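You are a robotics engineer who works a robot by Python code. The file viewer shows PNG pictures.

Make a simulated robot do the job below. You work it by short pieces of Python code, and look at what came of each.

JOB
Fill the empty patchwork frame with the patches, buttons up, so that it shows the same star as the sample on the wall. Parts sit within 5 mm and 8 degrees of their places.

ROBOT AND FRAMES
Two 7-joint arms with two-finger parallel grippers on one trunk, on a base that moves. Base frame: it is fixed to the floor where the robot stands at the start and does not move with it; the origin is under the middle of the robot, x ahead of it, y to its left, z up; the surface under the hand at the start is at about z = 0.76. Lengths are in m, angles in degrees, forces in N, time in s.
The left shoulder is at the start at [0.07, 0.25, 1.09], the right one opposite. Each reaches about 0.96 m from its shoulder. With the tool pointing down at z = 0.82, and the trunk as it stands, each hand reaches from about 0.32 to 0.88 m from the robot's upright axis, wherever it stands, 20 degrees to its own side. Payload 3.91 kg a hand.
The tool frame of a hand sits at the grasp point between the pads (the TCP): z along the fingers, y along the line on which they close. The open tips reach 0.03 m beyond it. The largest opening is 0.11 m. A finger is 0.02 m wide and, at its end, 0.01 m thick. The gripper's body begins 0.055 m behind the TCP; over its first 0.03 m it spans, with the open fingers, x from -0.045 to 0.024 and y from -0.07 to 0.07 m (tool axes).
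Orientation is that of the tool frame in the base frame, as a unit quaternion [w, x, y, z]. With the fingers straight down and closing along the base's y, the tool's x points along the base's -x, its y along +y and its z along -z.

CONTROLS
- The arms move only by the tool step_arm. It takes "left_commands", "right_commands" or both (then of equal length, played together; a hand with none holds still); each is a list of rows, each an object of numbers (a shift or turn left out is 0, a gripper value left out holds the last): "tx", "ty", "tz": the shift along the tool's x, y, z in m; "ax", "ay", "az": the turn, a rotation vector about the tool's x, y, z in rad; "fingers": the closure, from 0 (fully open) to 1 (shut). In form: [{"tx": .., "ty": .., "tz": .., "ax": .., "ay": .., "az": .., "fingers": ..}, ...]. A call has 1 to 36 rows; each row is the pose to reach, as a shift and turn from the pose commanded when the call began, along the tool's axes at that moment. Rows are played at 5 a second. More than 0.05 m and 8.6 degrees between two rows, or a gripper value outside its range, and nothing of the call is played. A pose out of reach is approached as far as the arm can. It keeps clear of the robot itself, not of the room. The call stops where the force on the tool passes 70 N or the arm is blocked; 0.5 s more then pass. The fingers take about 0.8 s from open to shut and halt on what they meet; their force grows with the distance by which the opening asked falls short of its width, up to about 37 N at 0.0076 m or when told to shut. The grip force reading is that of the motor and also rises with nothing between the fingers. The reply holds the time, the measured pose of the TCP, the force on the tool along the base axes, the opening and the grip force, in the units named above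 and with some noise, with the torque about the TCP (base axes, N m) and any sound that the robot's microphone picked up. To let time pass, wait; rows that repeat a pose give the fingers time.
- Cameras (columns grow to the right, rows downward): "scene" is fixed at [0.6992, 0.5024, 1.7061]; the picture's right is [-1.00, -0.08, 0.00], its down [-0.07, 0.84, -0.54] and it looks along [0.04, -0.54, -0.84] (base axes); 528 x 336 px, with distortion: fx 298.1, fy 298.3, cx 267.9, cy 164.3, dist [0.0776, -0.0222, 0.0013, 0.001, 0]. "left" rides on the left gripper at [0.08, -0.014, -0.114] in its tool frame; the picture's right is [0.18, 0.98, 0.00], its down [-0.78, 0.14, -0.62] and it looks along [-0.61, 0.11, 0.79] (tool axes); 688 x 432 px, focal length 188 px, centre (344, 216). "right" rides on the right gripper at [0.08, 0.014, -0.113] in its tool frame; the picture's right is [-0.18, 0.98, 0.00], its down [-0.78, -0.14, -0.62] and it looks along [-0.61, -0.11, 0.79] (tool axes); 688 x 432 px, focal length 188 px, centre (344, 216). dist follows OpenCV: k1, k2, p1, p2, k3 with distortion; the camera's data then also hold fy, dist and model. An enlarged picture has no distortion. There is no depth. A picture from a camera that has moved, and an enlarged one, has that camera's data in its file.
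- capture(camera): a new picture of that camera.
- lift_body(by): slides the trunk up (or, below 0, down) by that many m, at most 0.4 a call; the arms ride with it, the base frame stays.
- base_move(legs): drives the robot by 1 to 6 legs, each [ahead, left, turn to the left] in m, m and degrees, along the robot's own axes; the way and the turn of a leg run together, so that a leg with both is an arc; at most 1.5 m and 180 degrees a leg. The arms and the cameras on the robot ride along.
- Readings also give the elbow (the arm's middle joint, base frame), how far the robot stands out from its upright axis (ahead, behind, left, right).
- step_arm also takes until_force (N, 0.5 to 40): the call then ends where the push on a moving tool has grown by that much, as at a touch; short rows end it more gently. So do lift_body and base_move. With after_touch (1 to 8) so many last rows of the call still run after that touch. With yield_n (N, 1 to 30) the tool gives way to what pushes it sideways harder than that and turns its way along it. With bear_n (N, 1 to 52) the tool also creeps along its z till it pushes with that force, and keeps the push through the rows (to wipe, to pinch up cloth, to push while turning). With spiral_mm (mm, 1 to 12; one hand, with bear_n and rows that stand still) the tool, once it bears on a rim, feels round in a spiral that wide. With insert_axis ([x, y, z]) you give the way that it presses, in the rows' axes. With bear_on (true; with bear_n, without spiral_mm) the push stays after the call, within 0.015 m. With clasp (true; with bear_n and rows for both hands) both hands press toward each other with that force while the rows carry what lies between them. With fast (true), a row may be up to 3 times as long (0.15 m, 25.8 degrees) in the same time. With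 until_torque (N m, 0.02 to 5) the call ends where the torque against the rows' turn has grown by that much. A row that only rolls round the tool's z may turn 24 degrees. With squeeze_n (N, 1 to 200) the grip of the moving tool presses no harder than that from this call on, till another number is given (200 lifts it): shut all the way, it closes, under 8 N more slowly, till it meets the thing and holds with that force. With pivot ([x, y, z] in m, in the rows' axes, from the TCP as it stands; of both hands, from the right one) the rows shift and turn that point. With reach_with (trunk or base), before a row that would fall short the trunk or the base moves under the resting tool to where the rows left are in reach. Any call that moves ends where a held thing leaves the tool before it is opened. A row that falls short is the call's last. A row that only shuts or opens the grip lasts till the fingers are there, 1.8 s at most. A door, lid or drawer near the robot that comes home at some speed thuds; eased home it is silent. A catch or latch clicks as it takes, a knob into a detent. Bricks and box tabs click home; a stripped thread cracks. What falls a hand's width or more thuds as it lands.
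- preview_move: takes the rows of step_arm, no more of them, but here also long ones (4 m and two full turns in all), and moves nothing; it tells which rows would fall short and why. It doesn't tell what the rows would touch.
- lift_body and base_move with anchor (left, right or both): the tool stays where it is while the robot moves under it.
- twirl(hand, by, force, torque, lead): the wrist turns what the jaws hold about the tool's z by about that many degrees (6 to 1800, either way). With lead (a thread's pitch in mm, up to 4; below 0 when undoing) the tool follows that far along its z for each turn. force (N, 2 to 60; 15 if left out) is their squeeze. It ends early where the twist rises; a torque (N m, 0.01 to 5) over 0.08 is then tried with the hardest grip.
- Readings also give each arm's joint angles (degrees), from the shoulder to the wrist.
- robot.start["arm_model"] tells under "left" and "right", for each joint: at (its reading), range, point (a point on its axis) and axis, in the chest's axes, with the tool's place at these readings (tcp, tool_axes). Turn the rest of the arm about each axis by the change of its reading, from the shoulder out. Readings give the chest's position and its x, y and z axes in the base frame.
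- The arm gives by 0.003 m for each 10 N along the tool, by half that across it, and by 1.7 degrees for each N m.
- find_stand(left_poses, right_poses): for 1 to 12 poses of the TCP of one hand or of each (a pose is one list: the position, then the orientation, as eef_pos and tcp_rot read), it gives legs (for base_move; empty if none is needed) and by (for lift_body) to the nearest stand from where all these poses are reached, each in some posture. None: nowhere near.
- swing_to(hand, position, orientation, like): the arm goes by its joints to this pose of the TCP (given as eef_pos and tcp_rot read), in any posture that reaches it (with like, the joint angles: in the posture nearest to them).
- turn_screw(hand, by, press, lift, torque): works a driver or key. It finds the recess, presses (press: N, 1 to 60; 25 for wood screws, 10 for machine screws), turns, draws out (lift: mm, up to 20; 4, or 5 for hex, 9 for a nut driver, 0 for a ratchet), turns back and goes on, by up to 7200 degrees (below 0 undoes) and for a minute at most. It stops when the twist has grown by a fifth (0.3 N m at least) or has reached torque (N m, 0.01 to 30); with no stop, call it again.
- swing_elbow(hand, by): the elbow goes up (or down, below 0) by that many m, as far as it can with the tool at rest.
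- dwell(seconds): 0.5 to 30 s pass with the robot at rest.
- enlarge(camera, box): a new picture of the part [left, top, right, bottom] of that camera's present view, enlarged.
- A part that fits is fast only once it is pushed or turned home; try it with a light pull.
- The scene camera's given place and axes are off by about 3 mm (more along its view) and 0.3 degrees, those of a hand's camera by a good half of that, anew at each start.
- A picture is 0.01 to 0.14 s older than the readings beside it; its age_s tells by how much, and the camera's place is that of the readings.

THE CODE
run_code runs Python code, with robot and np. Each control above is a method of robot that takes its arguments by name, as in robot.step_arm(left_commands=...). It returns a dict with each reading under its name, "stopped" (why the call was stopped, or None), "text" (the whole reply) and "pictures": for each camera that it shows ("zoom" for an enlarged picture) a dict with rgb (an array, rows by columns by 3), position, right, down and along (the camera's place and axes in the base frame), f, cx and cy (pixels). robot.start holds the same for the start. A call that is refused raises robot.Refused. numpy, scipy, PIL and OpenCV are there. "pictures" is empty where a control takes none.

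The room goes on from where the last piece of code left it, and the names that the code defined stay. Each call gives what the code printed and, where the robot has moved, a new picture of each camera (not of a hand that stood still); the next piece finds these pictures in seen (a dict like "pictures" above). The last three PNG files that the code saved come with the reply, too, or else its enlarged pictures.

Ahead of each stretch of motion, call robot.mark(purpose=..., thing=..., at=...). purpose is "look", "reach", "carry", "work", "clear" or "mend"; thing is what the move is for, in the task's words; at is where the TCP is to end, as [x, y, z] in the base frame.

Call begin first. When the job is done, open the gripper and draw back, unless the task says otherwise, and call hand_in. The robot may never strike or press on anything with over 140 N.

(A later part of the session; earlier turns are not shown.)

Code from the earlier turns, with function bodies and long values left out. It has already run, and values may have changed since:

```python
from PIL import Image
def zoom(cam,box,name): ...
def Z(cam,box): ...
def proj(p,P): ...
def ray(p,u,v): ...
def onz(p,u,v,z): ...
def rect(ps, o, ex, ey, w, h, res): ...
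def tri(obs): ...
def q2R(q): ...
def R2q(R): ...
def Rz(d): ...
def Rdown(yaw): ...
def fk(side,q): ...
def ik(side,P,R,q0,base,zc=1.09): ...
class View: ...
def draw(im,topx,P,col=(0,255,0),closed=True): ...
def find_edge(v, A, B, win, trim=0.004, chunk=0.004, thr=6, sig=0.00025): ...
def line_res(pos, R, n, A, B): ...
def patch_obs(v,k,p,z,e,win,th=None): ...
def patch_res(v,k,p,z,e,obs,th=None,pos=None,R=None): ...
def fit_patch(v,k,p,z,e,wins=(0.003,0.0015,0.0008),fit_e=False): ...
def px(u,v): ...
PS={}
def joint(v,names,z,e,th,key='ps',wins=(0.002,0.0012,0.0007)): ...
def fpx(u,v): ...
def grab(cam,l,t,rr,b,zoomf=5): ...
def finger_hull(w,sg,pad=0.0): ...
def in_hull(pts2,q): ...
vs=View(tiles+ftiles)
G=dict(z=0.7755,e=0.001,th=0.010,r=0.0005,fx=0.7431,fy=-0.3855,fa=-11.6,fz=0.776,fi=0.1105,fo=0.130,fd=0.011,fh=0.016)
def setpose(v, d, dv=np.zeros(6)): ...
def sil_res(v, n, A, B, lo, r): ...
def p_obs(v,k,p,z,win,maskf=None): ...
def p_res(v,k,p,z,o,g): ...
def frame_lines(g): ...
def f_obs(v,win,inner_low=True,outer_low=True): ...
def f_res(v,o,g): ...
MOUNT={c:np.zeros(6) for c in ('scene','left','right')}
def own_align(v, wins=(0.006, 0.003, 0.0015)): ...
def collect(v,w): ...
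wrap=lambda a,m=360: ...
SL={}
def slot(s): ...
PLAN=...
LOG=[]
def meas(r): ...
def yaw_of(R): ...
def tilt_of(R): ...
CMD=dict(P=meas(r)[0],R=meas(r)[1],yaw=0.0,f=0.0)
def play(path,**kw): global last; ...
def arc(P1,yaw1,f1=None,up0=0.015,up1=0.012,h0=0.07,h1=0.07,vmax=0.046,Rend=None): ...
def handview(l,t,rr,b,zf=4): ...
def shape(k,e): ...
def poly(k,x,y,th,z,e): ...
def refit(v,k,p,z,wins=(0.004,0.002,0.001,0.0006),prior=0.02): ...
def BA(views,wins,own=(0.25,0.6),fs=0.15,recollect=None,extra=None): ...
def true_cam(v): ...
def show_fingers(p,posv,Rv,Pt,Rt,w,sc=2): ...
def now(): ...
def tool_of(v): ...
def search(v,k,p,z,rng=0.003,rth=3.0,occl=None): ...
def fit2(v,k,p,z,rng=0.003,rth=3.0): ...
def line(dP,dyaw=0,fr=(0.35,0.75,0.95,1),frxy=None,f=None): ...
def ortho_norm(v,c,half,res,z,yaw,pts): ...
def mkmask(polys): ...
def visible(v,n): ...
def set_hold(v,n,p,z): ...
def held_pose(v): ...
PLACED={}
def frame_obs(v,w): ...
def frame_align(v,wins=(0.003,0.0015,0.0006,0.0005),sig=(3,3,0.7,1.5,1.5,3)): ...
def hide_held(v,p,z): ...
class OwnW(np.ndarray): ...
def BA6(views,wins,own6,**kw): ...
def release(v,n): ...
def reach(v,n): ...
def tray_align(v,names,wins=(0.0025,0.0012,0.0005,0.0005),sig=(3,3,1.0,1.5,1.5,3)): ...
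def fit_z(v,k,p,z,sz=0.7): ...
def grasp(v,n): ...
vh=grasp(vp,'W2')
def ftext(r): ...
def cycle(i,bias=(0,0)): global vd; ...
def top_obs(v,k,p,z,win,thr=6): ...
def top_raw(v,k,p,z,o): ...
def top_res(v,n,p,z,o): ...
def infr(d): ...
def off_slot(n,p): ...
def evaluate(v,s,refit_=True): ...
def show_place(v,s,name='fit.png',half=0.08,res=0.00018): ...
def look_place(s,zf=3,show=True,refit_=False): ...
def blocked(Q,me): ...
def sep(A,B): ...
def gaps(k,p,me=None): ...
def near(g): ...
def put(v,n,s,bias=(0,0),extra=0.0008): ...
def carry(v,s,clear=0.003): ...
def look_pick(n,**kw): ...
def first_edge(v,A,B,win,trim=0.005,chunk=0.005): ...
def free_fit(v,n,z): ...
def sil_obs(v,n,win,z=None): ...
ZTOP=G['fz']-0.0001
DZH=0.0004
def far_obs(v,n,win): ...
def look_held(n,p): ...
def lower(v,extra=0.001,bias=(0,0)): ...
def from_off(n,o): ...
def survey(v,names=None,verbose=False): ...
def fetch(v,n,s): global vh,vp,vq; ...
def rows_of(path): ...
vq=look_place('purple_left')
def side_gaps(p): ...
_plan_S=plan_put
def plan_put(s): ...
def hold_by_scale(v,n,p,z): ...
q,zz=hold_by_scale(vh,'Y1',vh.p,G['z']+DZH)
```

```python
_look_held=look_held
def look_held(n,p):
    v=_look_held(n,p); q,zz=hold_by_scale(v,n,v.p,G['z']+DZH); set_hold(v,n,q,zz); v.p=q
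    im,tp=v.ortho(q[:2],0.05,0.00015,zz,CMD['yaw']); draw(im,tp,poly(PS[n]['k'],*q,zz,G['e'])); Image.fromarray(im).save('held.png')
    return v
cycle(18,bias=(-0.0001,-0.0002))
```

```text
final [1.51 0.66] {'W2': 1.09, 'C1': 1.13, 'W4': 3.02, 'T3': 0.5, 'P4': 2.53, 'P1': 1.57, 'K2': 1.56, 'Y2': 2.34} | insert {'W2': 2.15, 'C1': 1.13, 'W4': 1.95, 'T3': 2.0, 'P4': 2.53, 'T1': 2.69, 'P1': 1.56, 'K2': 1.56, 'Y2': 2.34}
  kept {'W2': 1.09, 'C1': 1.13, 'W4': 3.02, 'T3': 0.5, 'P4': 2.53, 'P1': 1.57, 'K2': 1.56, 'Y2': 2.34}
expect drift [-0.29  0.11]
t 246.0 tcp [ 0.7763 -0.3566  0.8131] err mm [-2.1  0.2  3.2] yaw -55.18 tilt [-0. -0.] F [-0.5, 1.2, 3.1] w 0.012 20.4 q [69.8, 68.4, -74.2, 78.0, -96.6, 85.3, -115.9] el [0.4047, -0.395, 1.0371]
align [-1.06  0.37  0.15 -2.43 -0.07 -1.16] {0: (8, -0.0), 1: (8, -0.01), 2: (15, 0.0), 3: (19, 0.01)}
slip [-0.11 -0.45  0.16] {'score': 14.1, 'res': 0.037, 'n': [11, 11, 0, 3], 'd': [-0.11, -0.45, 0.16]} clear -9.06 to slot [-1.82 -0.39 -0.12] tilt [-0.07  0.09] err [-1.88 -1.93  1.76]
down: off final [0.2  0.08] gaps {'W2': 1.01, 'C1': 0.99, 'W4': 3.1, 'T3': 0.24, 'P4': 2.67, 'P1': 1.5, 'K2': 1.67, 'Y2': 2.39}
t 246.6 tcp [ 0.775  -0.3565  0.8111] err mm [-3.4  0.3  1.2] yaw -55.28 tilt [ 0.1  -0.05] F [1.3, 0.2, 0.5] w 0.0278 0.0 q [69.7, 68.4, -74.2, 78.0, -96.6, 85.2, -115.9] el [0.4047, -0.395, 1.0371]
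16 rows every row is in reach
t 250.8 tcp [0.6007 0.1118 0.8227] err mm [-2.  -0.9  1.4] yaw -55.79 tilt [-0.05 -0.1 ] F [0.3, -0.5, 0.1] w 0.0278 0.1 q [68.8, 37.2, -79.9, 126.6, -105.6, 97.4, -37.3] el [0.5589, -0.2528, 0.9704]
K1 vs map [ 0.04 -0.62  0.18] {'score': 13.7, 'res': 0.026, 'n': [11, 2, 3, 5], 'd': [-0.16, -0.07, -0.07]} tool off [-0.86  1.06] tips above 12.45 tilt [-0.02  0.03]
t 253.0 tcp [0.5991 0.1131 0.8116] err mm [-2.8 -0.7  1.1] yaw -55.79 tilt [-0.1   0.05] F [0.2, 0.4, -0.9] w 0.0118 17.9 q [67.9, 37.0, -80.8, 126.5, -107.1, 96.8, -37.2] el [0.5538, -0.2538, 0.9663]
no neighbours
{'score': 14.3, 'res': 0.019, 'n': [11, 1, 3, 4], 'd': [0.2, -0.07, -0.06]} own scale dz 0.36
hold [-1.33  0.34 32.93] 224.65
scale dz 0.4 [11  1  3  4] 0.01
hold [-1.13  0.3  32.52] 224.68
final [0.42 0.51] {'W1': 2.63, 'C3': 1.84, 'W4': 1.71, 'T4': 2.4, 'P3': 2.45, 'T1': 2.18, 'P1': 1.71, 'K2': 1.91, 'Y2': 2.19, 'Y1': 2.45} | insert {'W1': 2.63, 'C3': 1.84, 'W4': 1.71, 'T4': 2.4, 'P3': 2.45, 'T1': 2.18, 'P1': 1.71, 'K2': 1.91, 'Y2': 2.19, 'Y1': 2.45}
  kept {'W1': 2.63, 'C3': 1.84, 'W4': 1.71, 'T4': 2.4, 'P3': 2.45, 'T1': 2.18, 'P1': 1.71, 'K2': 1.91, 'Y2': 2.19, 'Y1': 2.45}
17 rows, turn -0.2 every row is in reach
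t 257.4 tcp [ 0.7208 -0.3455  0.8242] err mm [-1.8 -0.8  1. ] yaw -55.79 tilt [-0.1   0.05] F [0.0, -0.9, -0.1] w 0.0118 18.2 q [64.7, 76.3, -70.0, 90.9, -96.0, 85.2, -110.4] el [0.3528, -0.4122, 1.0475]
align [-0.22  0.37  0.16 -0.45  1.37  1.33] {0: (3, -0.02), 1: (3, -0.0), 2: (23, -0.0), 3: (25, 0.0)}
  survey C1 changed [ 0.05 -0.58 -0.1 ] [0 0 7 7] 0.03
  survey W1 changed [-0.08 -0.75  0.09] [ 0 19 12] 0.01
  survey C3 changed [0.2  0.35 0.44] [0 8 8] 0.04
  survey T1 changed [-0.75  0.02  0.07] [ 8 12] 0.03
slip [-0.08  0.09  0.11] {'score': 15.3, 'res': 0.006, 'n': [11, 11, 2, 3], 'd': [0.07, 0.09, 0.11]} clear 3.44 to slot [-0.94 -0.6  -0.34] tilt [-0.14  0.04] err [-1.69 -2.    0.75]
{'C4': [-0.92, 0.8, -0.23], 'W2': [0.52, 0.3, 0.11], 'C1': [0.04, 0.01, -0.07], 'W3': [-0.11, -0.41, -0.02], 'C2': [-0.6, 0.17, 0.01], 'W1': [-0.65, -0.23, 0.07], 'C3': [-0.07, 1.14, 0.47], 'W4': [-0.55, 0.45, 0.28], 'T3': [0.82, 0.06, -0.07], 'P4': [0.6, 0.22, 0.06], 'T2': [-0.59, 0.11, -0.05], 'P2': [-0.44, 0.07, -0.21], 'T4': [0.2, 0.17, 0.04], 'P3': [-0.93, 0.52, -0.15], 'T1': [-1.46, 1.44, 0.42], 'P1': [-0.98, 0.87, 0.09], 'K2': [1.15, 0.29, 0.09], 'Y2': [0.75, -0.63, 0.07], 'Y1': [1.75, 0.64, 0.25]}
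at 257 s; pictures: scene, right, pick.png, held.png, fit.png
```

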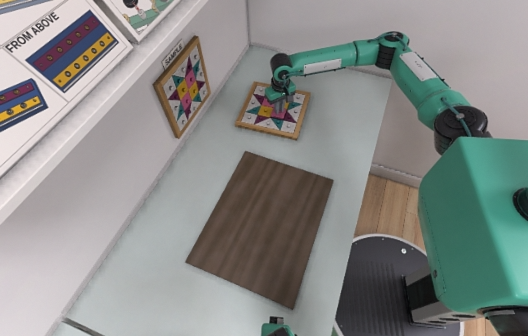

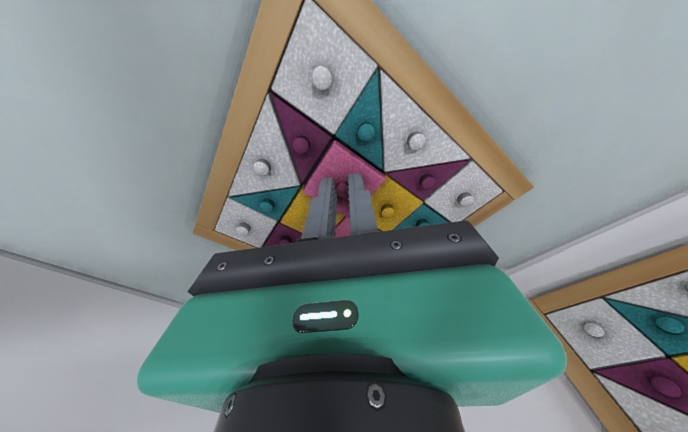

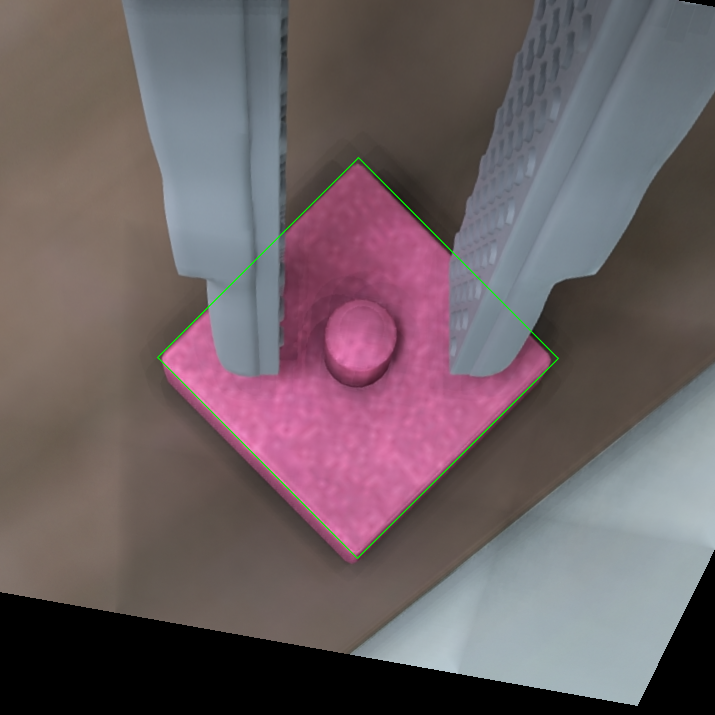

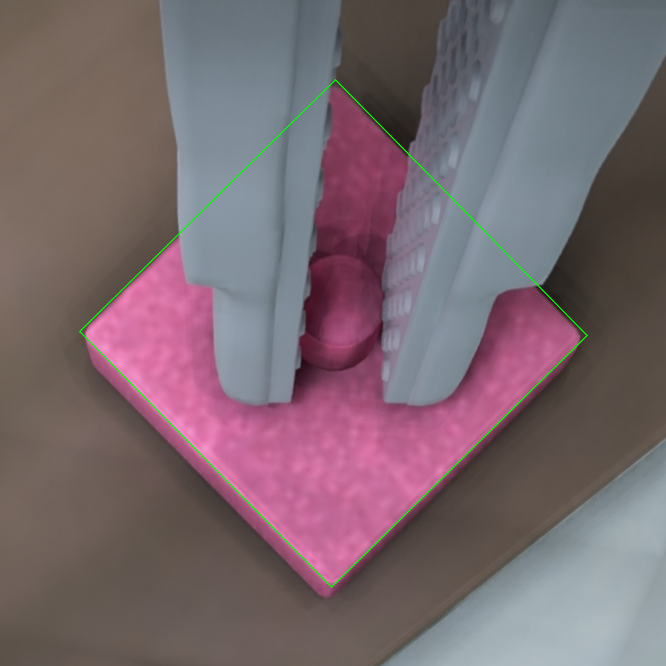

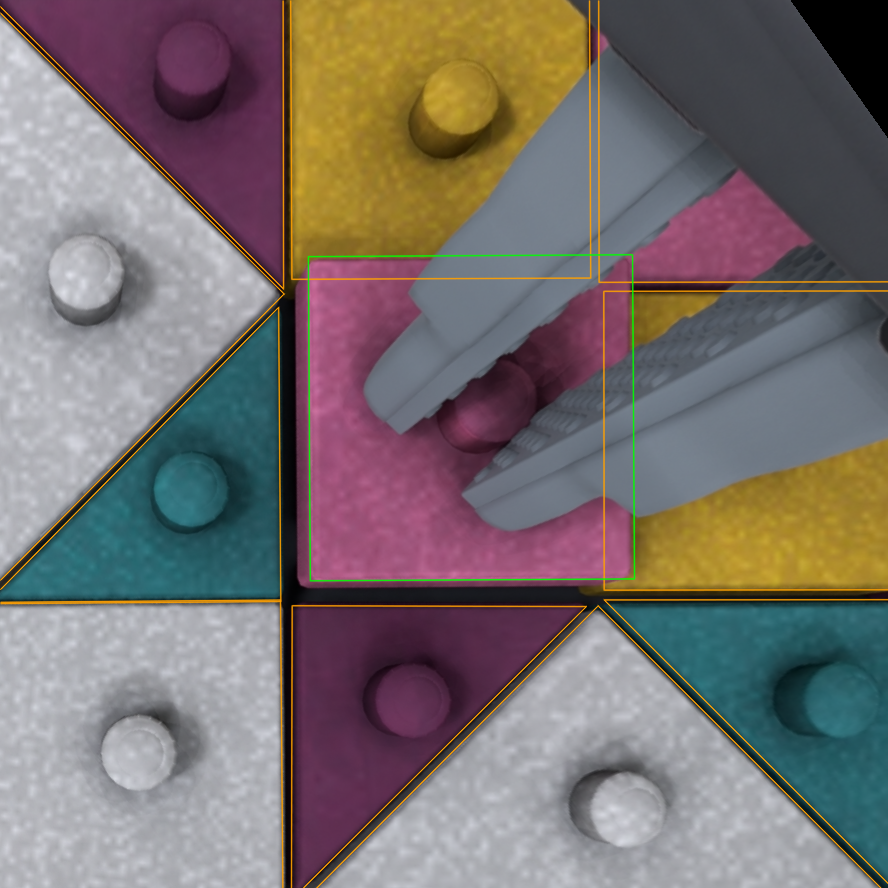

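```python
cycle(19,bias=(-0.0001,-0.0002))
if vd is not None and vd.ok:
    tgt=np.array([0.58,-0.32,0.96])
    path=arc(tgt,-35,0.0,up0=0.03,up1=0,h0=0.07,h1=0.0,Rend=Rz(-35-CMD['yaw'])@CMD['R'])
    pv=robot.preview_move(right_commands=rows_of(path))['text']; print(len(path),pv); assert 'every row' in pv
    robot.mark(purpose='clear',thing='patchwork frame',at=tgt.tolist())
    r=play(path)
    s_=View([Z('scene',[229,78,317,134]),Z('scene',[229,92,317,148])]); s_.cam='scene'; setpose(s_,MOUNT['scene'],vs.dv)
    i1,tp=s_.ortho([G['fx'],G['fy']],0.15,0.0004,ZTOP,G['fa'])
    for L in frame_lines(G)[[0,1,2,3]]: draw(i1,tp,L,(0,200,255),False)
    Image.fromarray(np.hstack([i1,np.array(Image.open('samp.png'))[:i1.shape[0],750:]])).save('final.png')
```

```text
final [0.38 0.37] {'W1': 2.6, 'C3': 2.24, 'W4': 1.57, 'T4': 2.26, 'P3': 2.49, 'T1': 2.18, 'P1': 1.66, 'K2': 1.95, 'Y2': 2.2, 'Y1': 2.48} | insert {'W1': 2.6, 'C3': 2.24, 'W4': 1.57, 'T4': 2.26, 'P3': 2.49, 'T1': 2.18, 'P1': 1.66, 'K2': 1.95, 'Y2': 2.2, 'Y1': 2.48}
  kept {'W1': 2.6, 'C3': 2.24, 'W4': 1.57, 'T4': 2.26, 'P3': 2.49, 'T1': 2.18, 'P1': 1.66, 'K2': 1.95, 'Y2': 2.2, 'Y1': 2.48}
expect drift [-0.33 -0.04]
t 258.8 tcp [ 0.72   -0.3453  0.8122] err mm [-2.4 -0.1  2.5] yaw -56.21 tilt [-0.1   0.05] F [0.5, 0.5, 1.9] w 0.0118 18.5 q [67.7, 76.4, -75.0, 90.6, -95.4, 83.1, -109.9] el [0.3551, -0.4149, 1.0471]
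align [-0.7   0.9  -0.54  0.21  0.36 -0.75] {1: (2, 0.01), 2: (22, -0.01), 3: (23, -0.0)}
slip [0.01 0.17 0.49] {'score': 14.0, 'res': 0.033, 'n': [11, 0, 3, 4], 'd': [0.01, 0.02, 0.24]} clear -9.0 to slot [-0.16 -0.06  0.16] tilt [-0.09  0.17] err [-2.16 -1.98  1.82]
down: off final [-0.23 -0.28] gaps {'W1': 2.24, 'C3': 2.44, 'W4': 1.92, 'T4': 2.06, 'P3': 2.32, 'T1': 2.38, 'P1': 2.02, 'K2': 2.26, 'Y2': 1.84, 'Y1': 2.64}
t 259.6 tcp [ 0.7187 -0.3455  0.8114] err mm [-3.7 -0.3  1.7] yaw -56.21 tilt [-0.16 -0.05] F [0.0, 0.3, 0.4] w 0.0277 0.1 q [67.6, 76.3, -75.0, 90.5, -95.4, 83.2, -109.9] el [0.3551, -0.4149, 1.0471]
9 every row is in reach
t 261.8 tcp [ 0.5775 -0.3199  0.9626] err mm [-2.5  0.1  2.6] yaw -34.91 tilt [-0.33  0.1 ] F [-0.7, -0.2, -0.9] w 0.1102 0.0 q [74.6, 96.6, -65.2, 116.3, -84.5, 97.4, -124.5] el [0.2212, -0.4273, 1.1037]
at 262 s; pictures: scene, right, down.png, final.png
```

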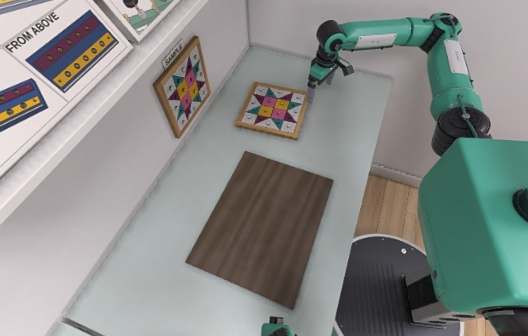

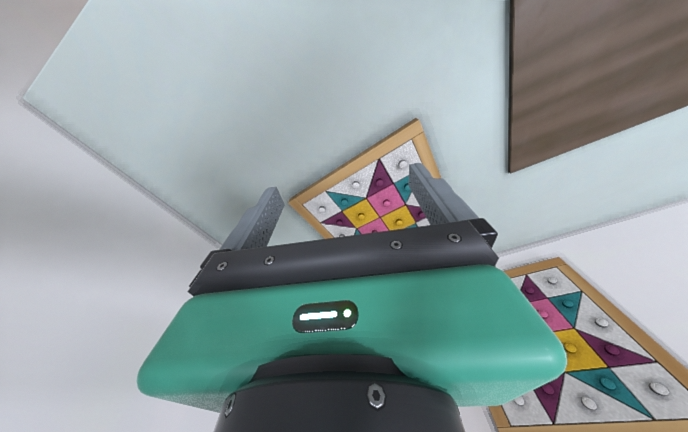

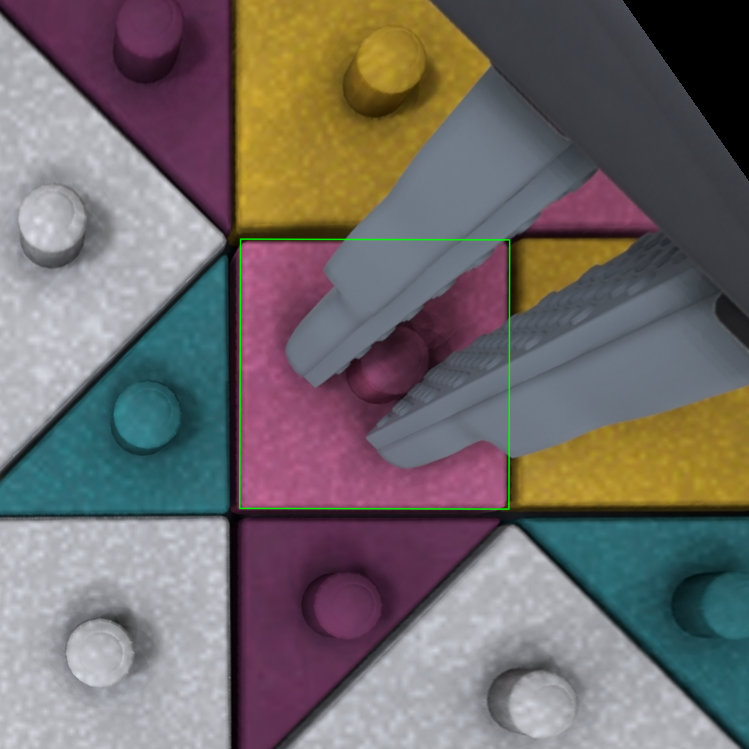

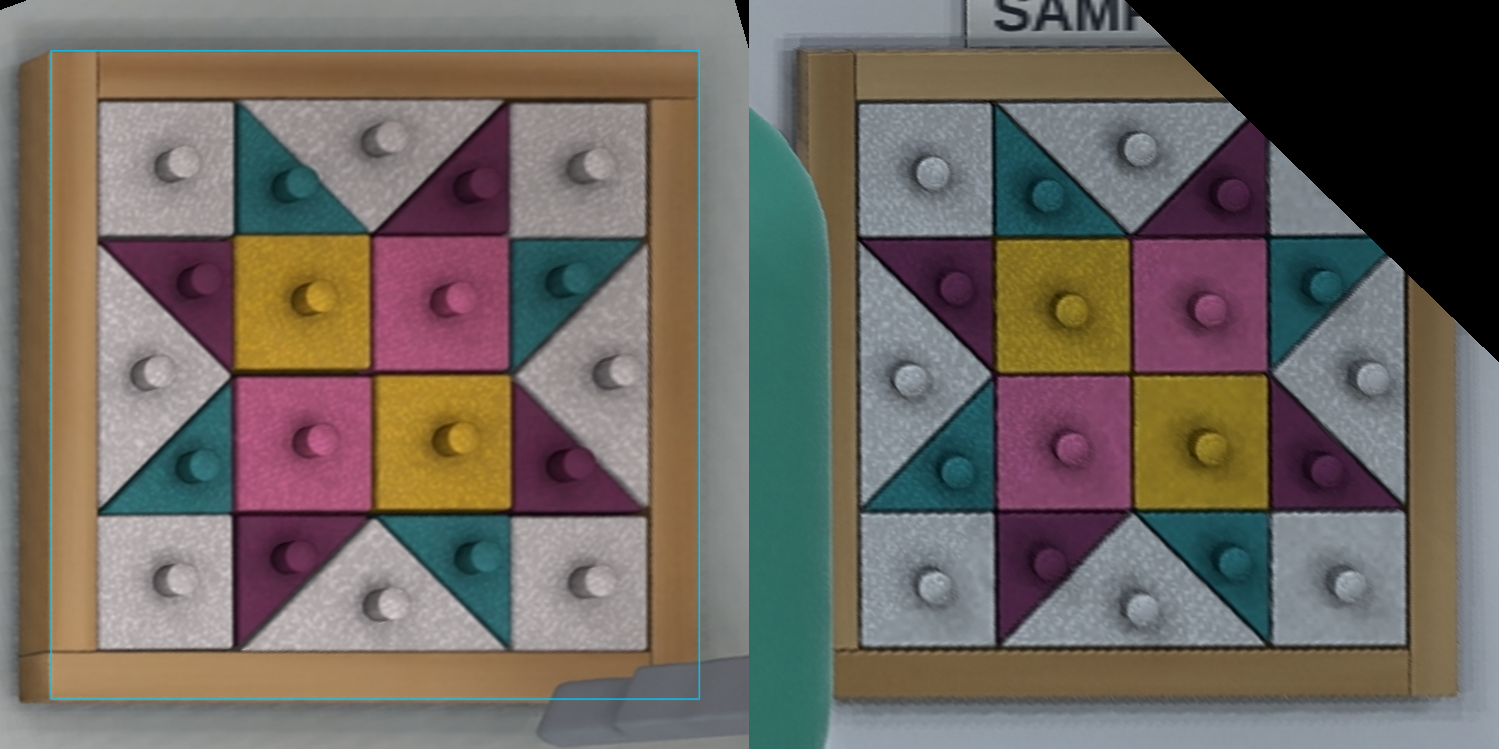

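```python
im,tp=s_.ortho([G['fx'],G['fy']],0.135,0.00025,ZTOP,G['fa'])
for n,s in PLAN: draw(im,tp,poly(PS[n]['k'],*slot(s),ZTOP,G['e']))
Image.fromarray(im).save('final2.png')
offs=np.array([off_slot(n,p) for n,p in PLACED.items()]); print(len(offs),np.linalg.norm(offs[:,:2],axis=1).max(),abs(offs[:,2]).max())
print([l for c,t in LOG for l in t.splitlines() if any(w in l.lower() for w in ('sound','thud','stopp','bump','heard'))])
```

```text
20 2.050658430846054 0.47
[]
at 262 s; pictures: final2.png
```

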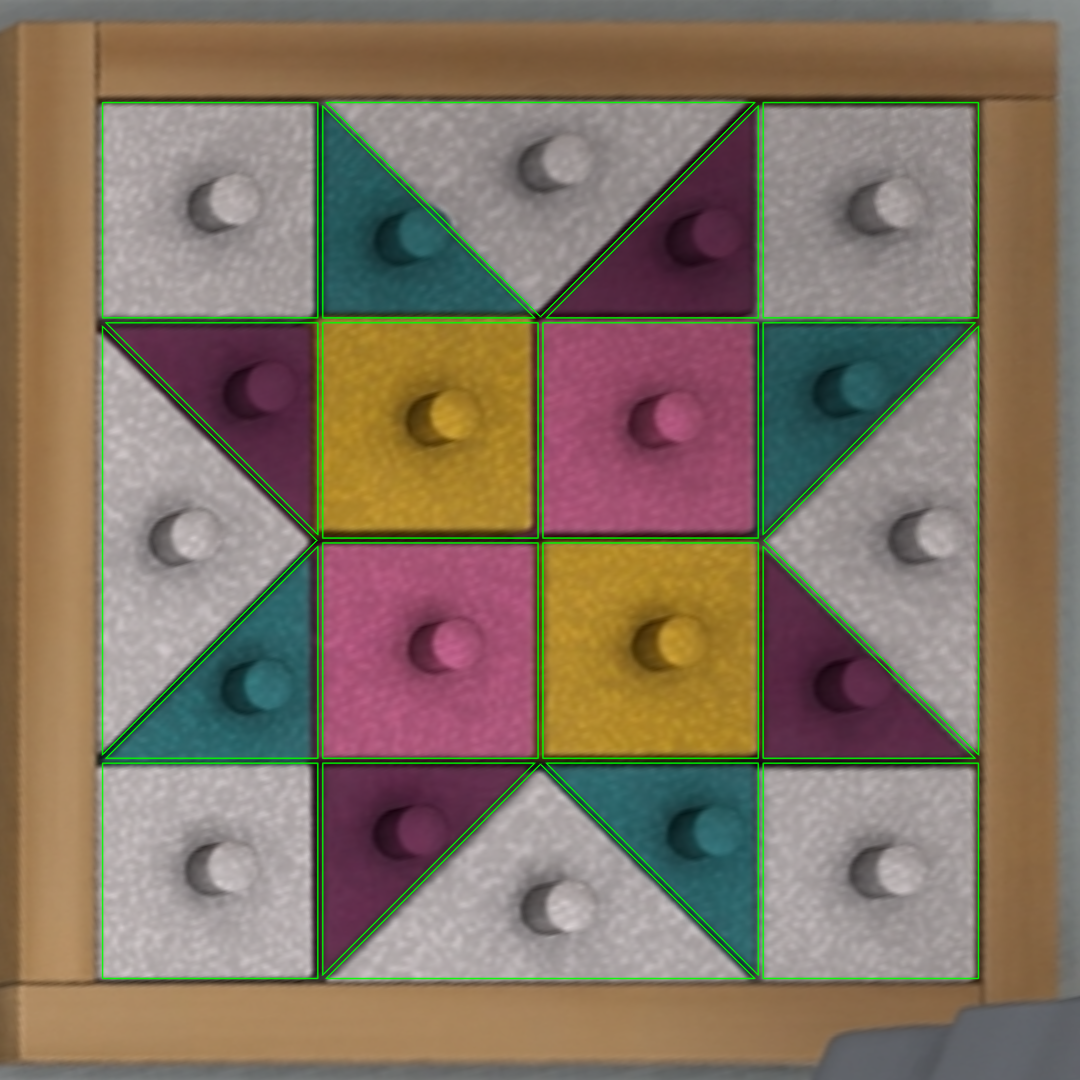

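Request:
hand_in()

```text
Handed in.
```

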